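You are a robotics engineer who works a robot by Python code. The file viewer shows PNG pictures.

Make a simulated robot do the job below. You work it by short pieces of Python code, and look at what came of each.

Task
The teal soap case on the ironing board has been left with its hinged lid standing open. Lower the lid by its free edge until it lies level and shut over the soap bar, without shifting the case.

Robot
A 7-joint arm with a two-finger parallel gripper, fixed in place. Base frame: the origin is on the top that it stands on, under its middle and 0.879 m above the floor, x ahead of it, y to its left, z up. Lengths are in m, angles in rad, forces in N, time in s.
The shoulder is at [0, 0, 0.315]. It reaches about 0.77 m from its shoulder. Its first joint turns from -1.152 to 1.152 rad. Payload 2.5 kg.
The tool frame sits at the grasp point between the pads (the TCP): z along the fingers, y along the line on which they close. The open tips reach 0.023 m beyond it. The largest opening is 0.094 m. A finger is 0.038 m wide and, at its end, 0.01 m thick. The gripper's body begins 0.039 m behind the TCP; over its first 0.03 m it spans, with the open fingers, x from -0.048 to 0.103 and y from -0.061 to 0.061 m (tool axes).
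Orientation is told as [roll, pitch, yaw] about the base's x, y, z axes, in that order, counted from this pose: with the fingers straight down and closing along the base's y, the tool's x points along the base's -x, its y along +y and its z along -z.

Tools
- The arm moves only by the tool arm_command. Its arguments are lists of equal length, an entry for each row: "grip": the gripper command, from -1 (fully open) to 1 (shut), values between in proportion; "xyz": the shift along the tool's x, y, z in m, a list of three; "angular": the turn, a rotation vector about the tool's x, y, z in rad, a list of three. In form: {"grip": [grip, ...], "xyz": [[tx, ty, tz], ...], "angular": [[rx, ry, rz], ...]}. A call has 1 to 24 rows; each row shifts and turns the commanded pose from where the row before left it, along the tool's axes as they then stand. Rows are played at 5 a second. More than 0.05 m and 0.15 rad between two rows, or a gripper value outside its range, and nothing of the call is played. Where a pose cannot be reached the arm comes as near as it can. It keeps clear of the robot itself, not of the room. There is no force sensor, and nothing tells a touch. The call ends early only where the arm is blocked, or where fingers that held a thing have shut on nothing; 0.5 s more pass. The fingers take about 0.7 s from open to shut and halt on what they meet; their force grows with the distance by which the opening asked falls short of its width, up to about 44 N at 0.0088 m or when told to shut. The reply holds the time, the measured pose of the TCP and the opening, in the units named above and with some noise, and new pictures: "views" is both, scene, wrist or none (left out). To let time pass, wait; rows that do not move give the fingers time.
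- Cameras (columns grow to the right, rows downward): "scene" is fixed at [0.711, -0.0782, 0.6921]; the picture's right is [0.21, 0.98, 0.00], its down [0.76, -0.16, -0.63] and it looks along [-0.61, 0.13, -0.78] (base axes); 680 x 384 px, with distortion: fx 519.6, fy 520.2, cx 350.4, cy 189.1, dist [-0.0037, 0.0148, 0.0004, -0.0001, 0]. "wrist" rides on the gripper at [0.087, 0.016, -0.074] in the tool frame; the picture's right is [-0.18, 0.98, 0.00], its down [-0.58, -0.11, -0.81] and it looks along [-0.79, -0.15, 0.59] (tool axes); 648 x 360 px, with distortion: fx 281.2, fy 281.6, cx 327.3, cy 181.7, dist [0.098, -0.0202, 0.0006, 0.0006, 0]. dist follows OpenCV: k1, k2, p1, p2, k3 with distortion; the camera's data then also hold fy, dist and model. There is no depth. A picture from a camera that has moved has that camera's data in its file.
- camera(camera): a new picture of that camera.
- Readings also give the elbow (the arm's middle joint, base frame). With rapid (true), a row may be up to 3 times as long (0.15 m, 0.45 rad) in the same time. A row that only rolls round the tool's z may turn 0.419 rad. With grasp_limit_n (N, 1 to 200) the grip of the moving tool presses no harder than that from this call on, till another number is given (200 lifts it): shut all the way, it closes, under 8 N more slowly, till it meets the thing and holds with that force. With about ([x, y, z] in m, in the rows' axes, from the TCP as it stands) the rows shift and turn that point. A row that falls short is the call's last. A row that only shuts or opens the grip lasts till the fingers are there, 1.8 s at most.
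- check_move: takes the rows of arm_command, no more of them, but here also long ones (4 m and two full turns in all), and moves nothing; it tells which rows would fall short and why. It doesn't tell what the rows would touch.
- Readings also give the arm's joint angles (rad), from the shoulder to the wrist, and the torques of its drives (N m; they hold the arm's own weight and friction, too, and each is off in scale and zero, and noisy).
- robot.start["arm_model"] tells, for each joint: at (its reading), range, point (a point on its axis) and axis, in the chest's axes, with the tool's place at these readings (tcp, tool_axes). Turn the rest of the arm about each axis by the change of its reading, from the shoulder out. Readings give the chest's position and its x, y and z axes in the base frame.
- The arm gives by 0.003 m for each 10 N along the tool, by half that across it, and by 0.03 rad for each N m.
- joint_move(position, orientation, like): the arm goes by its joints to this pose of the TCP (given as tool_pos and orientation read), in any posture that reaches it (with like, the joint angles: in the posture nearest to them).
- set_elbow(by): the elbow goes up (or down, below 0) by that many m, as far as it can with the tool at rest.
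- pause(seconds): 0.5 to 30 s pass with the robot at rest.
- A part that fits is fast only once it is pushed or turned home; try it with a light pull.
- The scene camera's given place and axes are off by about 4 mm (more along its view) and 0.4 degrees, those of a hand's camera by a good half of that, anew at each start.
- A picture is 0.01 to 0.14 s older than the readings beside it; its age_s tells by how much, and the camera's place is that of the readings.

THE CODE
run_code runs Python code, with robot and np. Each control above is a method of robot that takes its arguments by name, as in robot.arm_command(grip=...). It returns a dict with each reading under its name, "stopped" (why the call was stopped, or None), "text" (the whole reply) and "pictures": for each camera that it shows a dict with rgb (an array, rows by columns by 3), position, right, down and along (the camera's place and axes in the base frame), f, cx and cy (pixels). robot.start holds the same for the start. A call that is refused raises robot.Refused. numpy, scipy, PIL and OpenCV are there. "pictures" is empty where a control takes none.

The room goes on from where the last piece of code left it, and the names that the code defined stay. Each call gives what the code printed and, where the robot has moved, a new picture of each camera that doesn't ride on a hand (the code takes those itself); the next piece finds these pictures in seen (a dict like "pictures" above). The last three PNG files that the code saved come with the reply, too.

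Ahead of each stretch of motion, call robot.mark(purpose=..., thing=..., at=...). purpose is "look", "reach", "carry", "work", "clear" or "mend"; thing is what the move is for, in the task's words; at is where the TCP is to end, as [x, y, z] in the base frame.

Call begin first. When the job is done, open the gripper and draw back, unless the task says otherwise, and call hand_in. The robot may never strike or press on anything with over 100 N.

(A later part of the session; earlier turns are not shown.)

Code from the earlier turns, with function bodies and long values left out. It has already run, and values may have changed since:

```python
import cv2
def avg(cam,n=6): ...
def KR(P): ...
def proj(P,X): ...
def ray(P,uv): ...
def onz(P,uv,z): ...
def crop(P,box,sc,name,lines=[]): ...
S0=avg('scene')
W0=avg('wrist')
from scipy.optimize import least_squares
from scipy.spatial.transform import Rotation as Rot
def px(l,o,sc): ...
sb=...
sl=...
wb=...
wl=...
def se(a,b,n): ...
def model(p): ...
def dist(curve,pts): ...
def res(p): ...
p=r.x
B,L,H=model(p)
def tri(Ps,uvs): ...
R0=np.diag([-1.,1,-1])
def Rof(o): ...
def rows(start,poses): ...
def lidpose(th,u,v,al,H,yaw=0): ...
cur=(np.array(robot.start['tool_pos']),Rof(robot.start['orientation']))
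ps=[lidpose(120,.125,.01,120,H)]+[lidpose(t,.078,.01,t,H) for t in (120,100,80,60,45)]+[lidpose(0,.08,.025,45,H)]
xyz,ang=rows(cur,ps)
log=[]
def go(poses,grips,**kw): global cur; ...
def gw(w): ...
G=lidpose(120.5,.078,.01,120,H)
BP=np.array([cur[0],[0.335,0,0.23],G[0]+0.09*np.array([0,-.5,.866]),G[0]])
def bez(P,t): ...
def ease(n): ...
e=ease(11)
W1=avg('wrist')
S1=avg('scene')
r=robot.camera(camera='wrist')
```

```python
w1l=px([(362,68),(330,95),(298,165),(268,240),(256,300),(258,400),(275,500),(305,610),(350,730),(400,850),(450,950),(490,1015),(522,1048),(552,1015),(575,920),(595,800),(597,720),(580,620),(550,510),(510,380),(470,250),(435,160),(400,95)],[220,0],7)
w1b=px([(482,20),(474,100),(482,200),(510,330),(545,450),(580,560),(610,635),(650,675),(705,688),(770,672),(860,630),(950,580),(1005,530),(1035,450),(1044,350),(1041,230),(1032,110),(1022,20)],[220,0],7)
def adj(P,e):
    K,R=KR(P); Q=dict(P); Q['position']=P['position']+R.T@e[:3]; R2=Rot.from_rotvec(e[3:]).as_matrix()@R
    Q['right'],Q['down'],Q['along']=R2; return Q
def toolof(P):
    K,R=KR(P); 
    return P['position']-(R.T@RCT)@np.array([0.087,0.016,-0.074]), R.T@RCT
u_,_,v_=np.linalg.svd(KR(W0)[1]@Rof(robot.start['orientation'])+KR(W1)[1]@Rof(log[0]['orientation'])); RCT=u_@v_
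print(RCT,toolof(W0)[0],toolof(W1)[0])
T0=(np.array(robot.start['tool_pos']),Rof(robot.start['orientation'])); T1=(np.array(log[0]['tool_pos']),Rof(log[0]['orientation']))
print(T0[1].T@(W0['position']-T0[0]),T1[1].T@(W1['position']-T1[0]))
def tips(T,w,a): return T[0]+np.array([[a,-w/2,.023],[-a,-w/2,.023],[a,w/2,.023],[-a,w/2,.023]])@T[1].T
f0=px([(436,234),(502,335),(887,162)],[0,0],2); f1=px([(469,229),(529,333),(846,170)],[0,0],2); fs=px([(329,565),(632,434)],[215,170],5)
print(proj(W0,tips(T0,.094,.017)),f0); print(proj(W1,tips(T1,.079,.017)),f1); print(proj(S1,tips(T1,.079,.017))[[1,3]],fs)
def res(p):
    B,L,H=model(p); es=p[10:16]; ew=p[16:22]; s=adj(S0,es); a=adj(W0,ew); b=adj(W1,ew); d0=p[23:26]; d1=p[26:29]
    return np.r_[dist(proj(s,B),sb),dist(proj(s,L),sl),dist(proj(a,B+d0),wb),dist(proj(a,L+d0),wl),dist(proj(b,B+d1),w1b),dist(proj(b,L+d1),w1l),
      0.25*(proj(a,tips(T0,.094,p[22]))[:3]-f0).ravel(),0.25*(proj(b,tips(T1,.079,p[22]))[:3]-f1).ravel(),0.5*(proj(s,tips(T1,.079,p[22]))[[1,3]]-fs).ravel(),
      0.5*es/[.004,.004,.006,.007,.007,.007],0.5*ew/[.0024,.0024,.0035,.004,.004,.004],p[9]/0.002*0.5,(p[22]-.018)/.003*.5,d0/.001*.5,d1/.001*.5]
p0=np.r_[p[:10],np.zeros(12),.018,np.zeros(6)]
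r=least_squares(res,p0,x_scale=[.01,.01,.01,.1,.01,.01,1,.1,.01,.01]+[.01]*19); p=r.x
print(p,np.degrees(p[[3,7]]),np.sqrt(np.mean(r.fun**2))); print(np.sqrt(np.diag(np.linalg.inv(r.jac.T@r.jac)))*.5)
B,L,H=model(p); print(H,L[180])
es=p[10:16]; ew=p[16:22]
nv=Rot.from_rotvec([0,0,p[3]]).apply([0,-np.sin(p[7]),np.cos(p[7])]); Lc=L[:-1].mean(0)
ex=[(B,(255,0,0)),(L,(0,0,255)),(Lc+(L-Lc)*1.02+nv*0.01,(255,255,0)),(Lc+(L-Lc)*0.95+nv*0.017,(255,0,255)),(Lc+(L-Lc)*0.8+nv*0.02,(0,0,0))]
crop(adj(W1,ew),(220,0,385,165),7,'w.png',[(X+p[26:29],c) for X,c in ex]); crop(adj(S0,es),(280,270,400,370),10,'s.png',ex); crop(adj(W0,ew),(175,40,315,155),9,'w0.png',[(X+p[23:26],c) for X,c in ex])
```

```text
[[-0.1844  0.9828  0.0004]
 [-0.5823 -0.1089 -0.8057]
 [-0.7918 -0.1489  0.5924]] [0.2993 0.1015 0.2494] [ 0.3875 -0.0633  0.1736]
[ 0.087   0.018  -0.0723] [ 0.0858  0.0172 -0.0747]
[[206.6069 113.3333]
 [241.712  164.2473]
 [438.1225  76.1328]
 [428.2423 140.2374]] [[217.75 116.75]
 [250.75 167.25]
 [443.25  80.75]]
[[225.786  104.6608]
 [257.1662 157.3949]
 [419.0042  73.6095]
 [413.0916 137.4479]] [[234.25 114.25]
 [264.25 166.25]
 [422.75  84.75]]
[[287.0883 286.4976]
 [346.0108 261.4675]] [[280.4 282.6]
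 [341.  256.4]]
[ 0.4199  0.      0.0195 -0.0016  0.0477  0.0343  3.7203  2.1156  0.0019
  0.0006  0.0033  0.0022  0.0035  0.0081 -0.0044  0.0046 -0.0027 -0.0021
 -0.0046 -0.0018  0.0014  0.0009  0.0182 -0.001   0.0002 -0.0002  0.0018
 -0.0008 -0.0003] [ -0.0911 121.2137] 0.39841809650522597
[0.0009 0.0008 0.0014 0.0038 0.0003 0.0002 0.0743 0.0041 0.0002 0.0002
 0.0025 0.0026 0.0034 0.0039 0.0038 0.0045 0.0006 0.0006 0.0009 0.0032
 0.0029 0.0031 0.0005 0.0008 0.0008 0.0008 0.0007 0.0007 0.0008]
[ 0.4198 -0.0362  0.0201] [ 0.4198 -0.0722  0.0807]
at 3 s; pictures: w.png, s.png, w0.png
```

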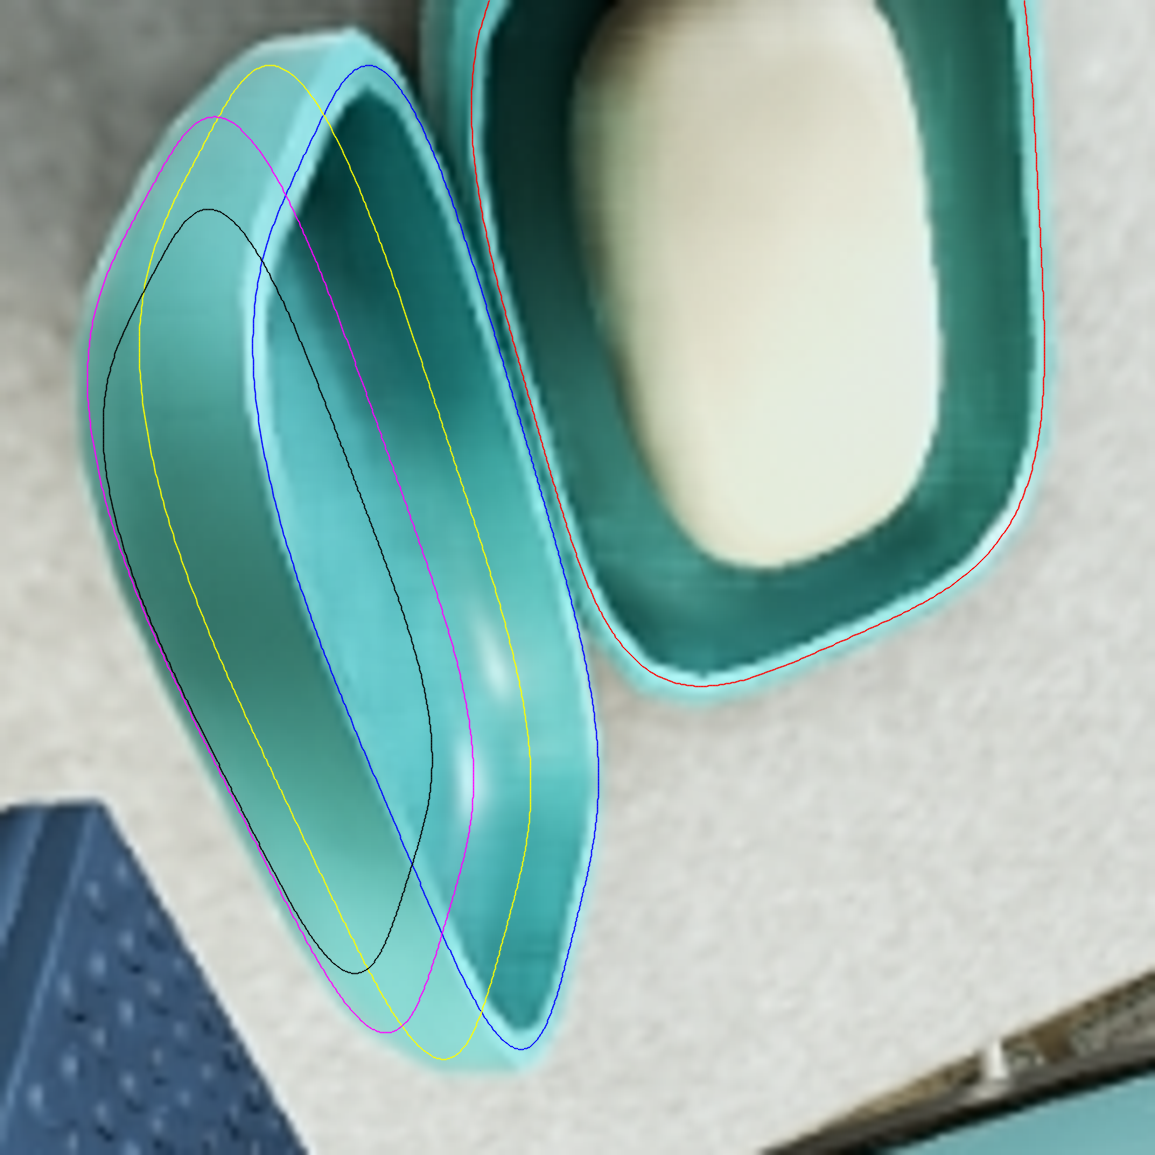

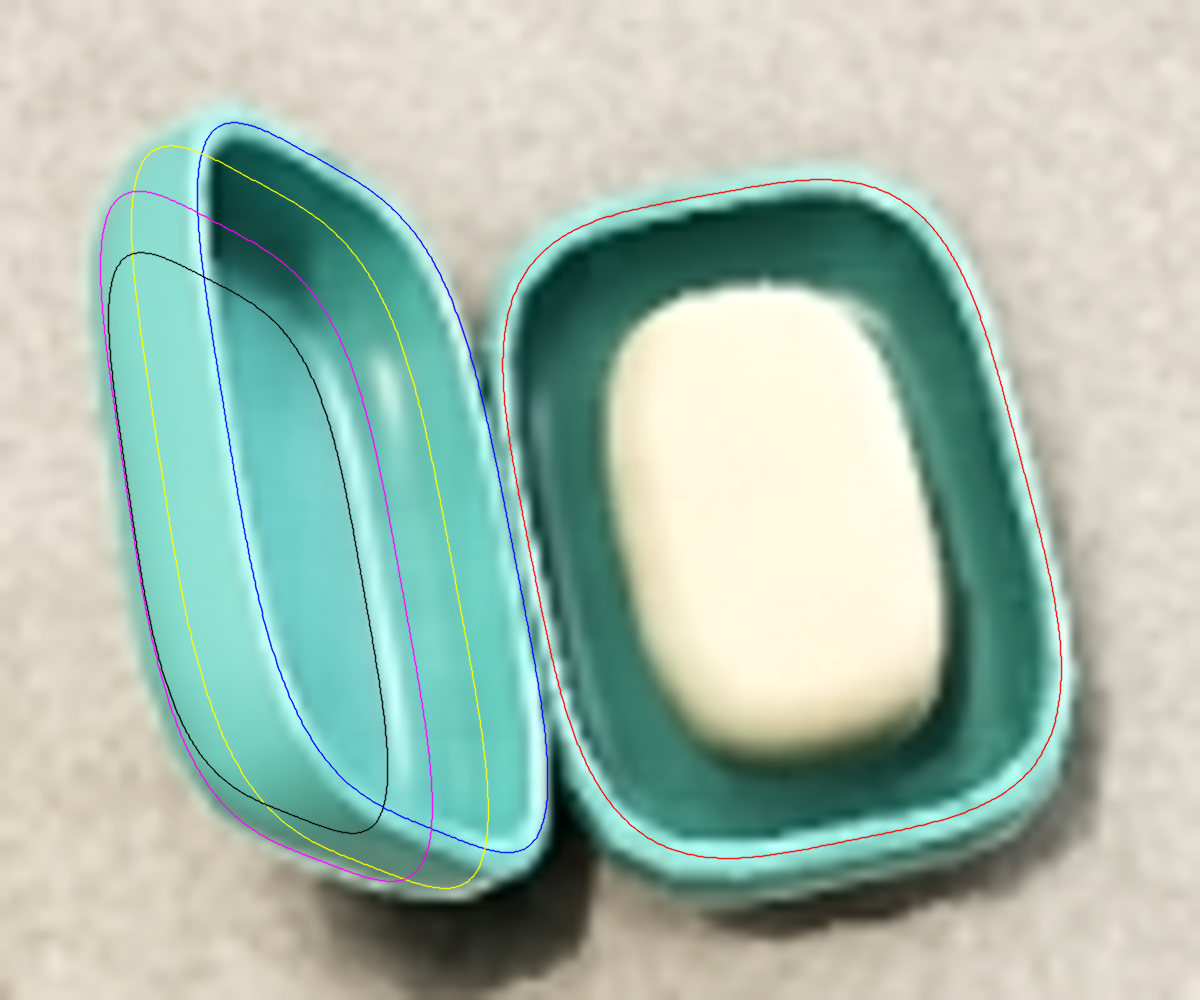

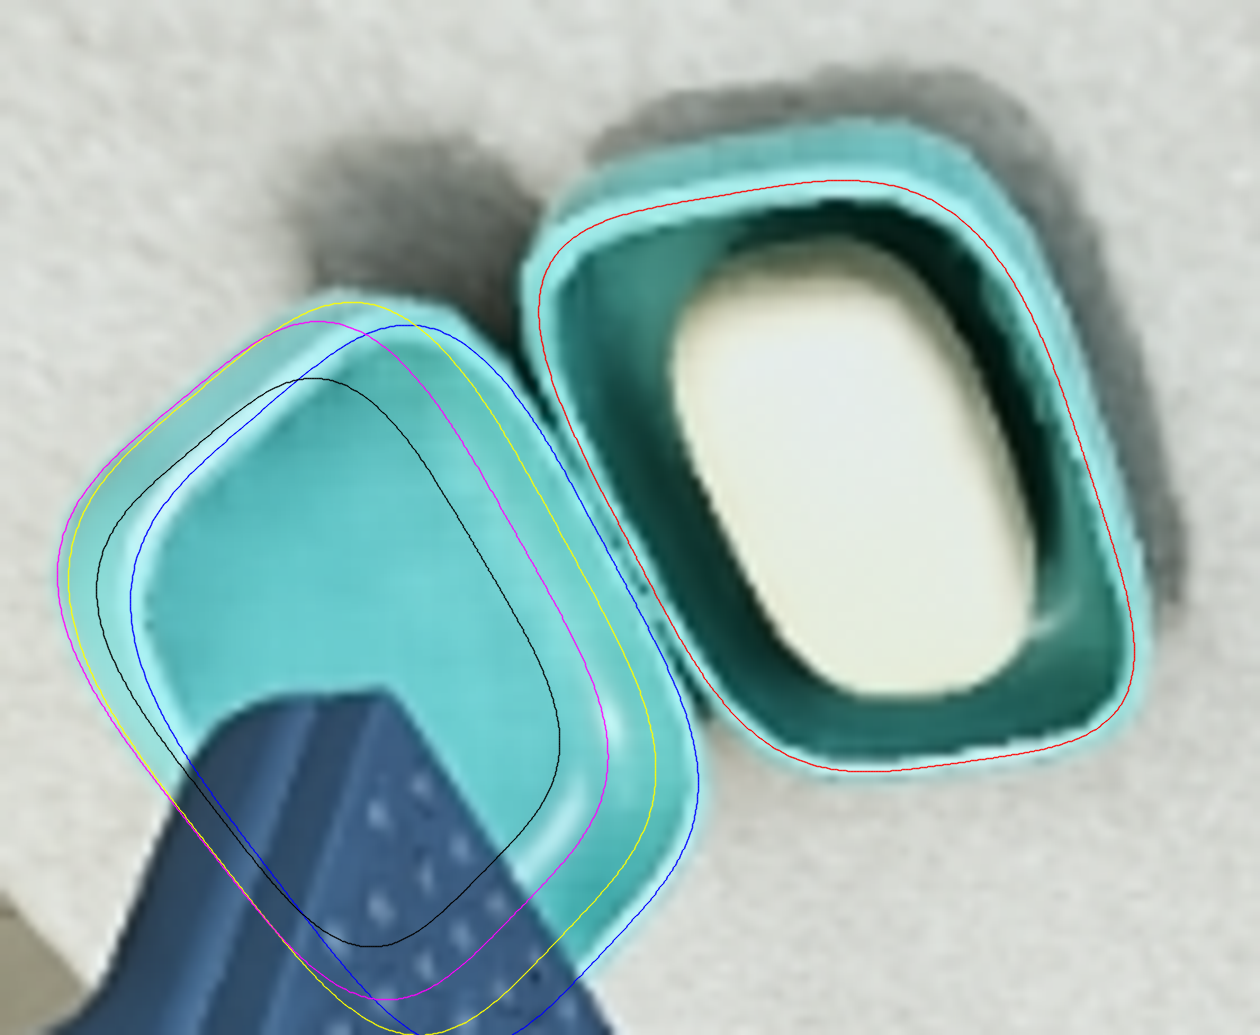

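```python
H=np.array([0.420,-0.0362,0.0205])
cur=(np.array([0.3869,-0.0632,0.1732]),Rof([0.4199,0,0.001]))
G=lidpose(121,.079,.0103,121,H)
rad=np.array([0,np.cos(np.radians(121)),np.sin(np.radians(121))])
BP=np.array([cur[0],cur[0]+[0.02,-0.035,-0.025],G[0]+0.045*rad,G[0]])
def uv(X,th):
    th=np.radians(th); d=np.atleast_2d(X)-H; return np.c_[d[:,1]*np.cos(th)+d[:,2]*np.sin(th),-d[:,1]*np.sin(th)+d[:,2]*np.cos(th)]
e=ease(9); e2=np.minimum(1,e/0.85)
ps=[(bez(BP,s),Rof([0.4199+(np.radians(31)-0.4199)*s2,0,0])) for s,s2 in zip(e,e2)]; ws=0.08-0.044*e
for q,w in zip(ps,ws): print(uv(tips(q,w,.018)[[0,2]],121).ravel())
assert all((lambda t:(t[:,0].min()>0.078) or (t[0,1]>0.026 and t[1,1]<-0.005))(uv(tips(q,w,.018)[[0,2]],121)) for q,w in zip(ps,ws))
robot.mark(purpose='reach',thing="the free edge of the soap case's lid",at=G[0].tolist())
r=go(ps,[gw(w) for w in ws])
W2=avg('wrist',1); S2=avg('scene',1)
crop(adj(W2,ew),(160,0,480,240),4,'w.png',ex[:2]); crop(adj(S2,es),(215,230,400,384),6,'s.png',ex[:2])
```

```text
[ 0.1255 -0.0069  0.1168 -0.0837]
[ 0.1227  0.0021  0.1156 -0.0705]
[ 0.1179  0.0117  0.1125 -0.0555]
[ 0.1106  0.0202  0.1069 -0.0409]
[ 0.1007  0.0263  0.0985 -0.0284]
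[ 0.0886  0.0295  0.0876 -0.0191]
[ 0.0755  0.0301  0.0755 -0.0129]
[ 0.064   0.0294  0.064  -0.0093]
[ 0.056   0.0283  0.056  -0.0077]
t: 5.2
tool_pos: [0.4189, -0.0843, 0.084]
orientation: [0.537, 0.004, -0.005]
gripper_width: 0.0355
joint angles: [0.431, 0.967, 0.058, 1.578, 0.578, 0.908, -0.819]
joint torques: [-0.07, -11.6, 1.5, -2.16, 0.28, 0.53, 0.11]
elbow: [0.2374, -0.1053, 0.464]
joints allow a turn about the tool's z of: [4.189, -3.142]
chest position: [-0.0008, -0.0005, 0.3162]
chest axes: [[1.0, 0.0, 0.0], [0.0, 1.0, 0.0], [0.0, 0.0, 1.0]]
aim [ 0.42   -0.0857  0.0829] [0.5411 0.     0.    ] stopped None
at 5 s; pictures: scene, w.png, s.png
```

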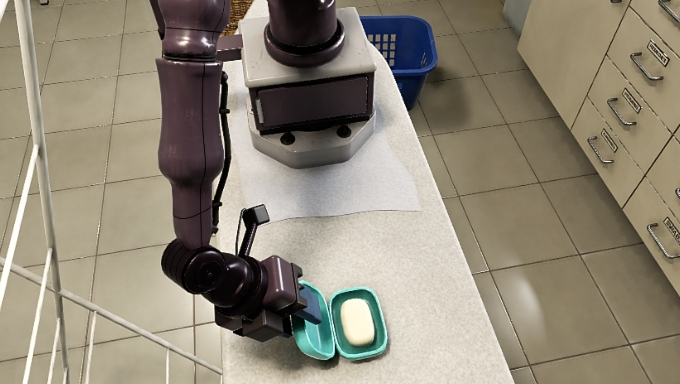

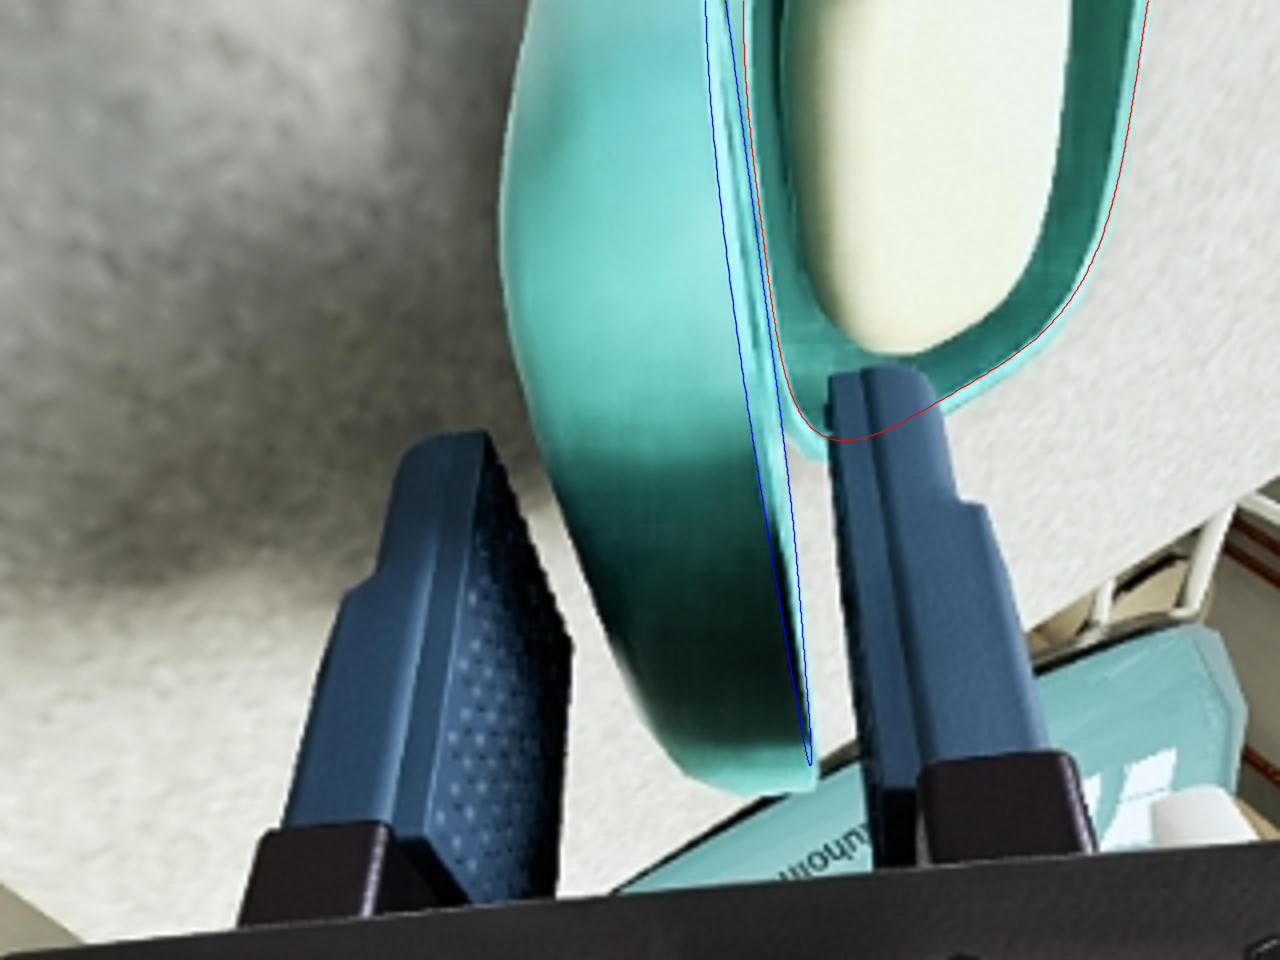

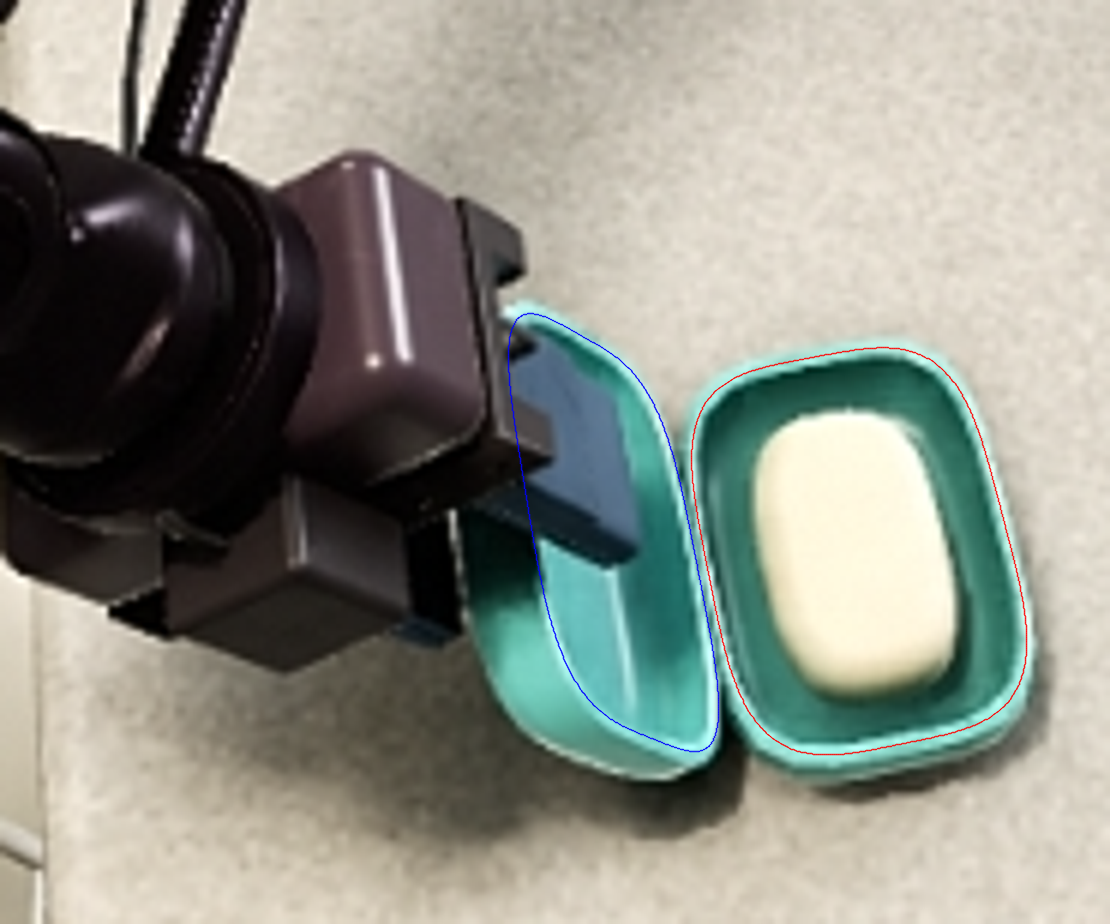

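```python
r=robot.arm_command(grip=[1],xyz=[[0,0,0]],angular=[[0,0,0]],grasp_limit_n=2); print(r['text']); log.append(r)
W3=avg('wrist',1); S3=avg('scene',1)
crop(adj(W3,ew),(160,0,480,240),4,'w.png',ex[:2]); crop(adj(S3,es),(215,230,400,384),6,'s.png',ex[:2]); print(toolof(W2)[0],toolof(W3)[0])
```

```text
t: 7.0
tool_pos: [0.4189, -0.0844, 0.0841]
orientation: [0.538, 0.002, 0.001]
gripper_width: 0.022
joint angles: [0.431, 0.969, 0.058, 1.574, 0.574, 0.911, -0.822]
joint torques: [-0.33, -11.16, 1.42, -2.26, 0.28, 0.51, 0.1]
elbow: [0.2374, -0.1053, 0.464]
joints allow a turn about the tool's z of: [4.189, -3.142]
chest position: [-0.0008, -0.0005, 0.3162]
chest axes: [[1.0, 0.0, 0.0], [0.0, 1.0, 0.0], [0.0, 0.0, 1.0]]
[ 0.4213 -0.0841  0.083 ] [ 0.4191 -0.0842  0.0834]
at 7 s; pictures: scene, w.png, s.png
```

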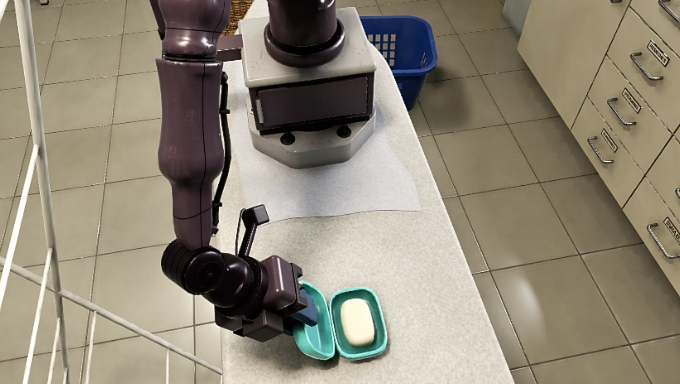

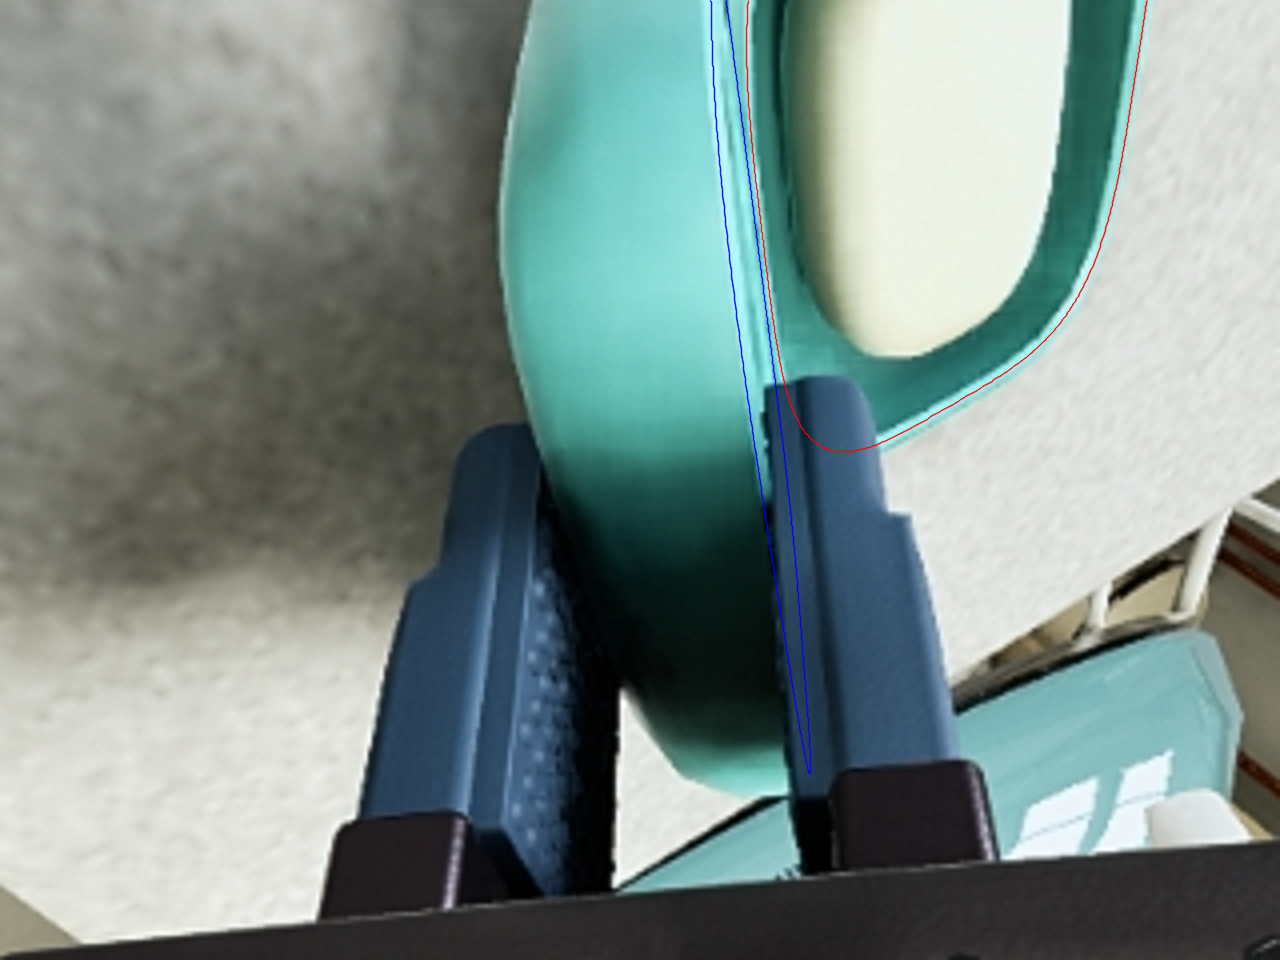

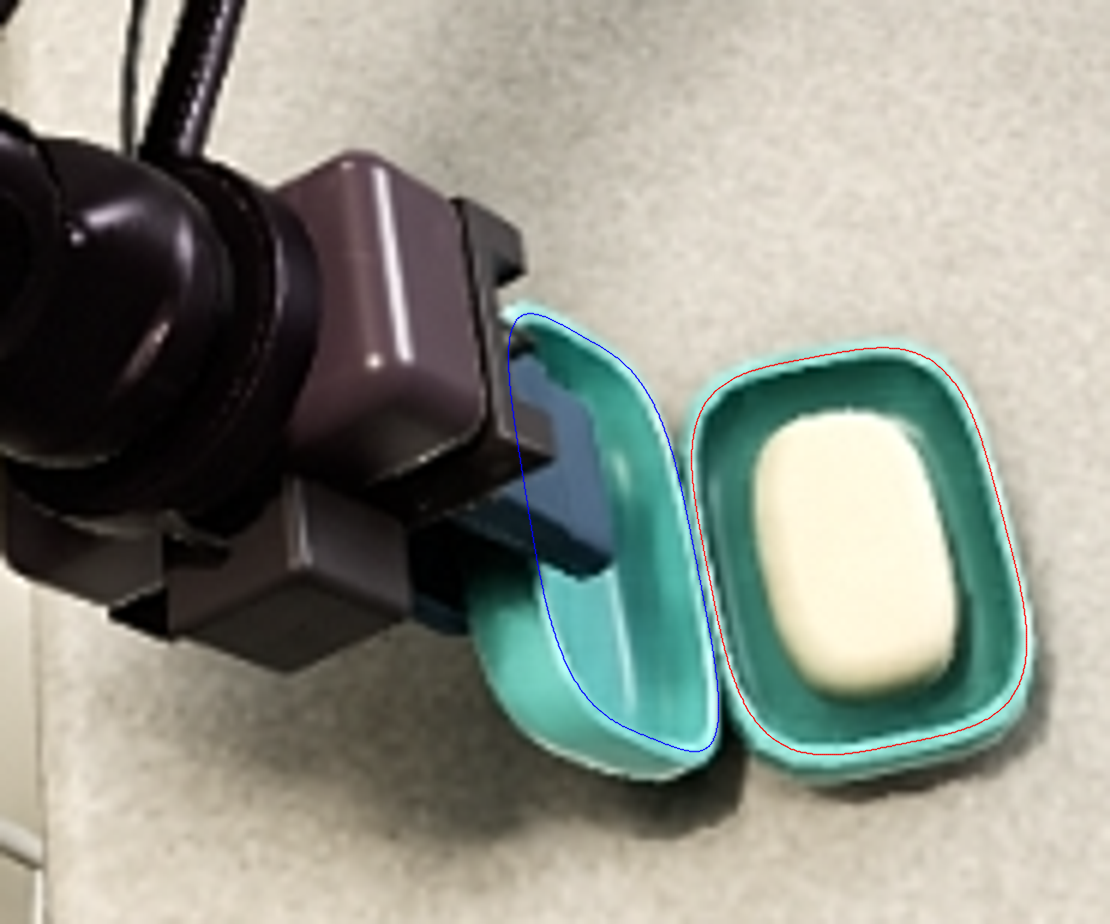

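```python
cur=(np.array([0.4195,-0.0844,0.0835]),Rof([0.540,0,0]))
def about(pose,H,deg):
    Q=Rot.from_rotvec([np.radians(deg),0,0]).as_matrix(); return H+Q@(pose[0]-H),Q@pose[1]
G3=cur
ps=[about(G3,H,-41*s) for s in ease(9)]
robot.mark(purpose='work',thing="the soap case's lid, lowered by its free edge",at=about(G3,H,-86)[0].tolist())
r=go(ps,[1]*len(ps))
def lidring(th):
    q=p.copy(); q[7]=np.radians(th); return model(q)[1]
def shift(Sa,Sb,box=(338,335,395,368)):
    x0,y0,x1,y1=box
    f=lambda S:(lambda a:((a[...,1]-a[...,0])/(a.sum(2)+30)).astype(np.float32))(S['rgb'][y0:y1,x0:x1].astype(float))
    M=np.eye(2,3,dtype=np.float32); c,M=cv2.findTransformECC(f(Sa),f(Sb),M,cv2.MOTION_TRANSLATION); return c,M[:,2]
def look(th):
    Wn=avg('wrist',1); Sn=avg('scene',1); e_=[(B,(255,0,0)),(lidring(th),(0,0,255))]
    crop(adj(Wn,ew),(160,0,520,240),3,'w.png',e_); crop(adj(Sn,es),(280,250,450,384),7,'s.png',e_); print(toolof(Wn)[0]); return Wn,Sn
W4,S4=look(80); print(shift(S0,S4,(355,335,395,368)))
```

```text
t: 9.3
tool_pos: [0.421, -0.0329, 0.0996]
orientation: [-0.179, -0.003, -0.002]
gripper_width: 0.022
joint angles: [-0.309, 0.843, -0.408, 1.768, 0.223, 0.588, -0.155]
joint torques: [-0.35, -9.64, -0.86, -2.37, -0.19, 0.02, 0.11]
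elbow: [0.2329, 0.0603, 0.4947]
joints allow a turn about the tool's z of: [3.84, -3.84]
chest position: [-0.0008, -0.0005, 0.3162]
chest axes: [[1.0, 0.0, 0.0], [0.0, 1.0, 0.0], [0.0, 0.0, 1.0]]
aim [ 0.4195 -0.0312  0.0997] [-0.1756  0.      0.    ] stopped None
[ 0.4215 -0.0322  0.1001]
(0.9177298121136888, array([4.4377, 0.2134], dtype=float32))
at 9 s; pictures: scene, w.png, s.png
```

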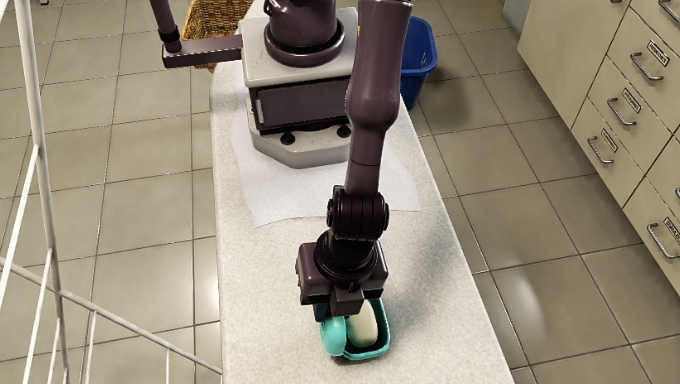

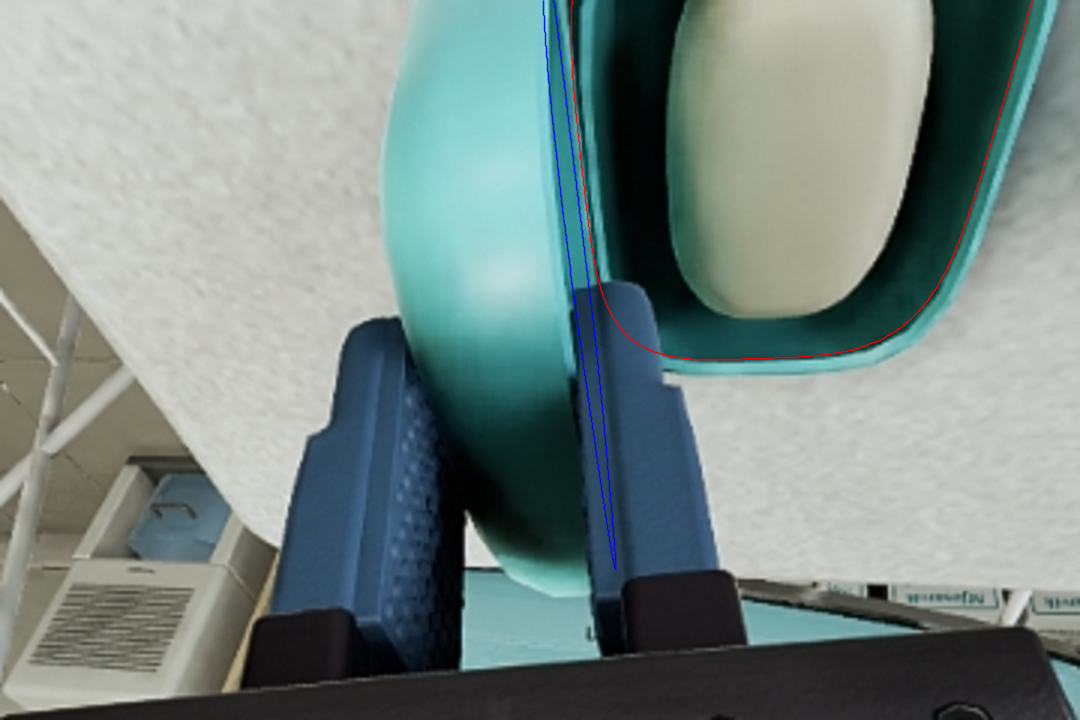

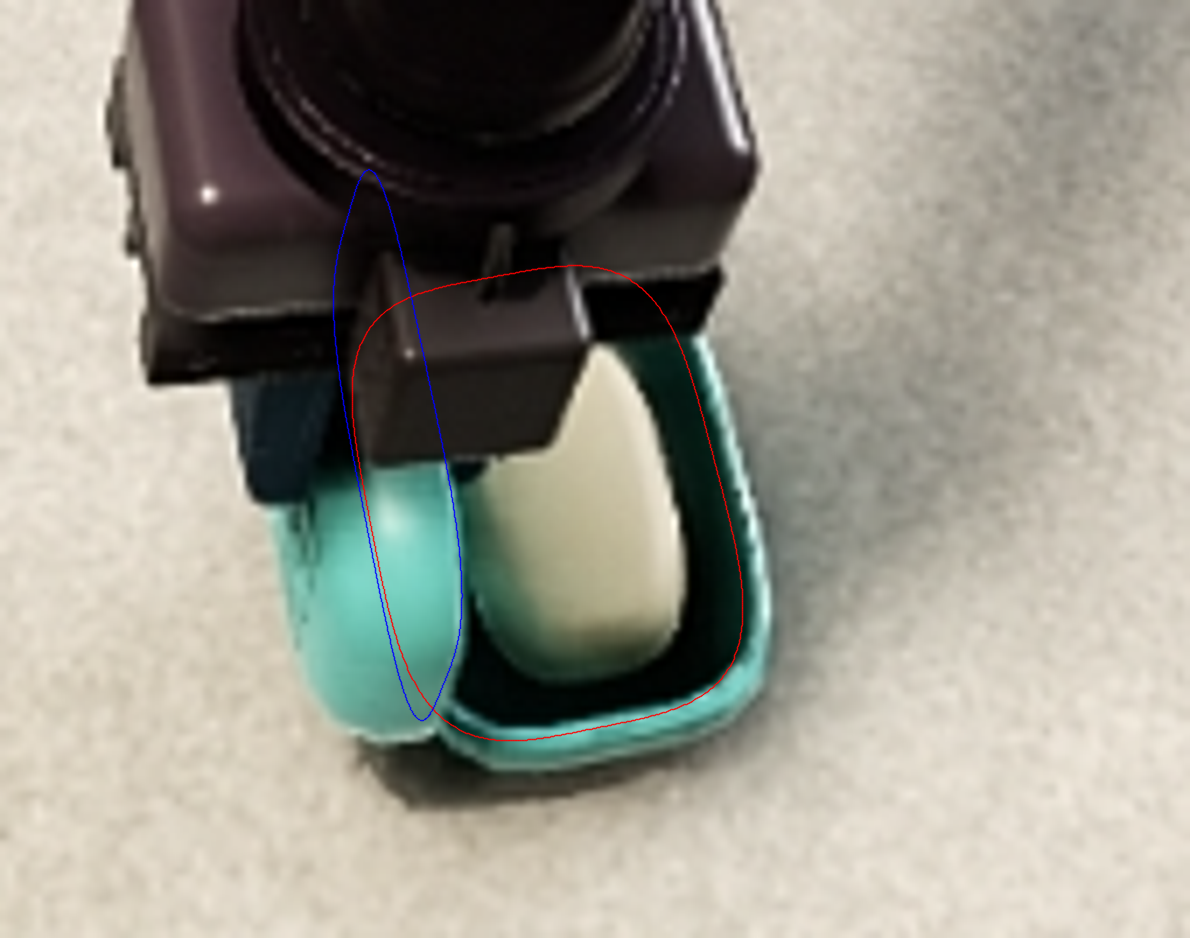

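```python
crop(W4,(270,0,530,210),5,'w.png'); crop(S4,(300,280,410,380),10,'s.png'); crop(S3,(300,280,410,380),10,'s3.png')
```

```text
at 9 s; pictures: w.png, s.png, s3.png
```

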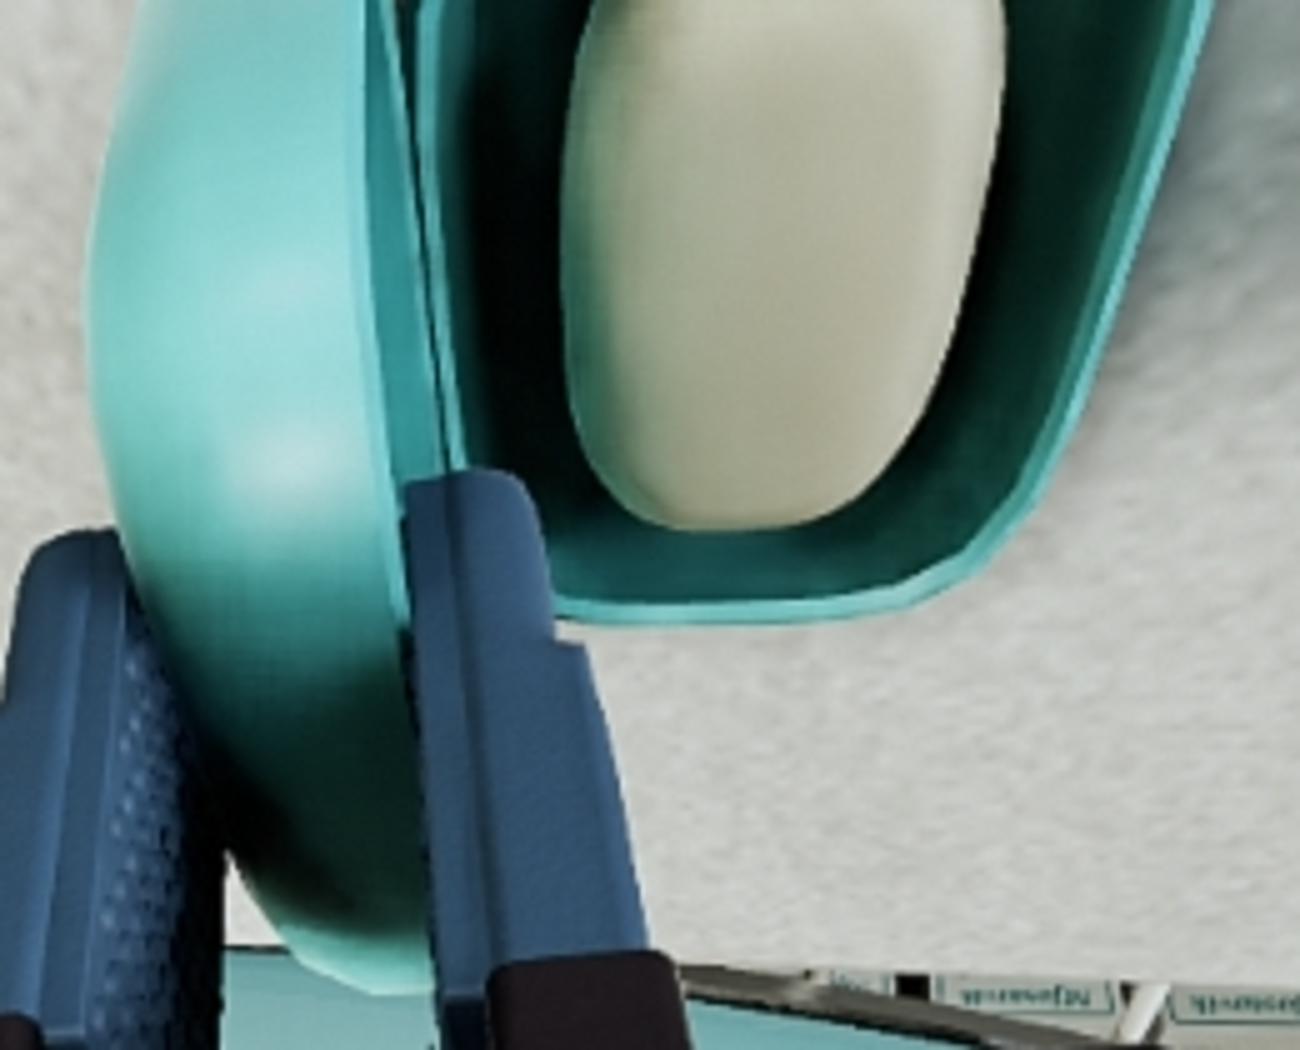

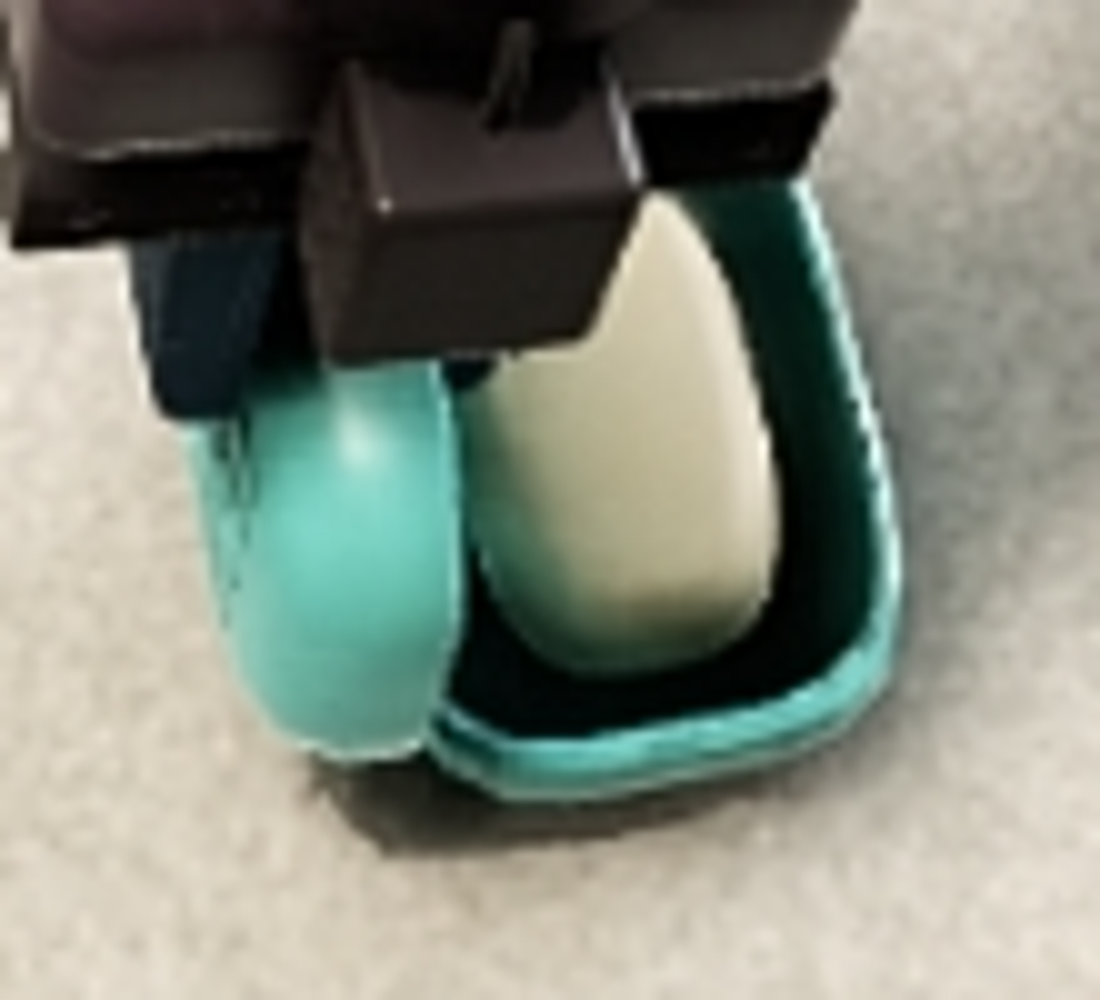

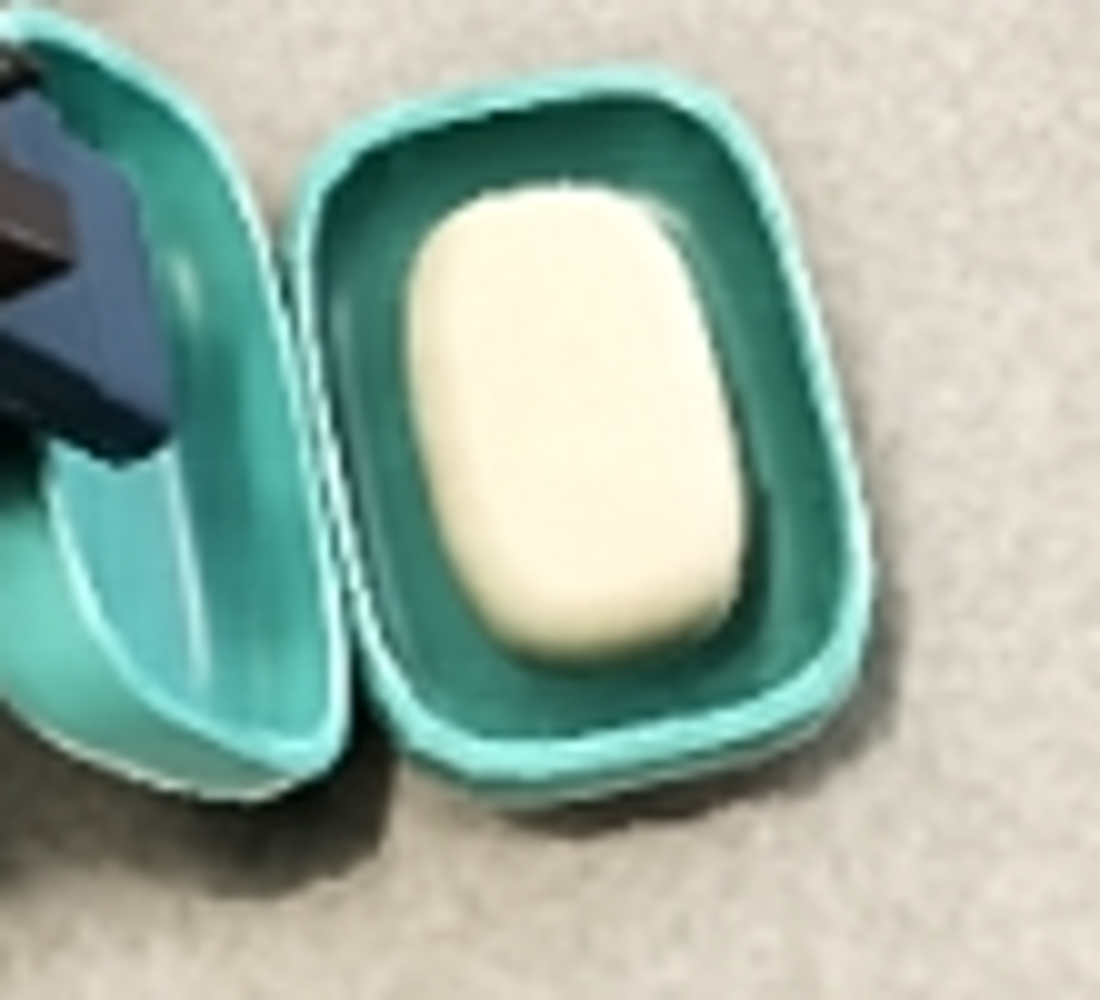

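```python
w4b=px([(428,20),(424,100),(432,220),(443,340),(456,450),(570,606),(680,614),(800,610),(900,596),(970,560),(1020,500),(1070,400),(1115,280),(1160,150),(1205,20)],[270,0],5)
w4l=px([(356,20),(357,150),(363,280),(377,420),(395,560),(385,20),(405,120),(420,240),(432,350),(443,450)],[270,0],5)
s4b=px([(460,725),(520,750),(620,748),(720,728),(810,698),(870,650),(892,580),(882,480),(858,370),(830,270),(800,195)],[300,280],10)
def model2(q):
    dx,dy,dz,roll,pitch,yaw,th=q[:7]; a,b,n=p[4:7]; g,hz=p[8:10]
    Bq=se(a,b,n); Hq=np.array([0,-b-g,hz]); Lq=Rot.from_rotvec([th-roll,0,0]).apply(Bq-Hq)+Hq
    R=Rot.from_euler('xyz',[roll,pitch,yaw+p[3]]); c=p[:3]+[dx,dy,dz]
    return R.apply(Bq)+c,R.apply(Lq)+c,R.apply(Hq)+c
def fit2(Wn,Sn,wb_,wl_,sb_,th):
    a=adj(Wn,ew); s=adj(Sn,es)
    def rs(q):
        Bq,Lq,Hq=model2(q); d=q[7:]
        return np.r_[dist(proj(a,Bq+d),wb_),dist(proj(a,Lq+d),wl_),dist(proj(s,Bq),sb_),d/.001*.5,q[4]/.01*.5]
    r=least_squares(rs,np.r_[0,.004,0,-.05,0,0,np.radians(th),0,0,0],x_scale=[.01]*3+[.1]*4+[.01]*3); q=r.x
    print(q,np.degrees(q[3:7]),np.sqrt(np.mean(r.fun**2)),np.sqrt(np.diag(np.linalg.inv(r.jac.T@r.jac)))*.5); print('hinge',model2(q)[2]); return q
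q4=fit2(W4,S4,w4b,w4l,s4b,83); Bq,Lq,Hq=model2(q4)
crop(adj(W4,ew),(270,0,530,210),5,'w.png',[(Bq+q4[7:],(255,0,0)),(Lq+q4[7:],(0,0,255))]); crop(adj(S4,es),(300,280,410,380),10,'s.png',[(Bq,(255,0,0)),(Lq,(0,0,255))])
```

```text
[ 0.001   0.0037  0.0024 -0.0134  0.0099 -0.0048  1.4431  0.0004 -0.0015
 -0.0004] [-0.7693  0.5662 -0.2746 82.6841] 0.4827421673751325 [0.0004 0.0003 0.001  0.0137 0.0072 0.0039 0.0025 0.0006 0.0003 0.0009]
hinge [ 0.4207 -0.0324  0.023 ]
at 9 s; pictures: w.png, s.png
```

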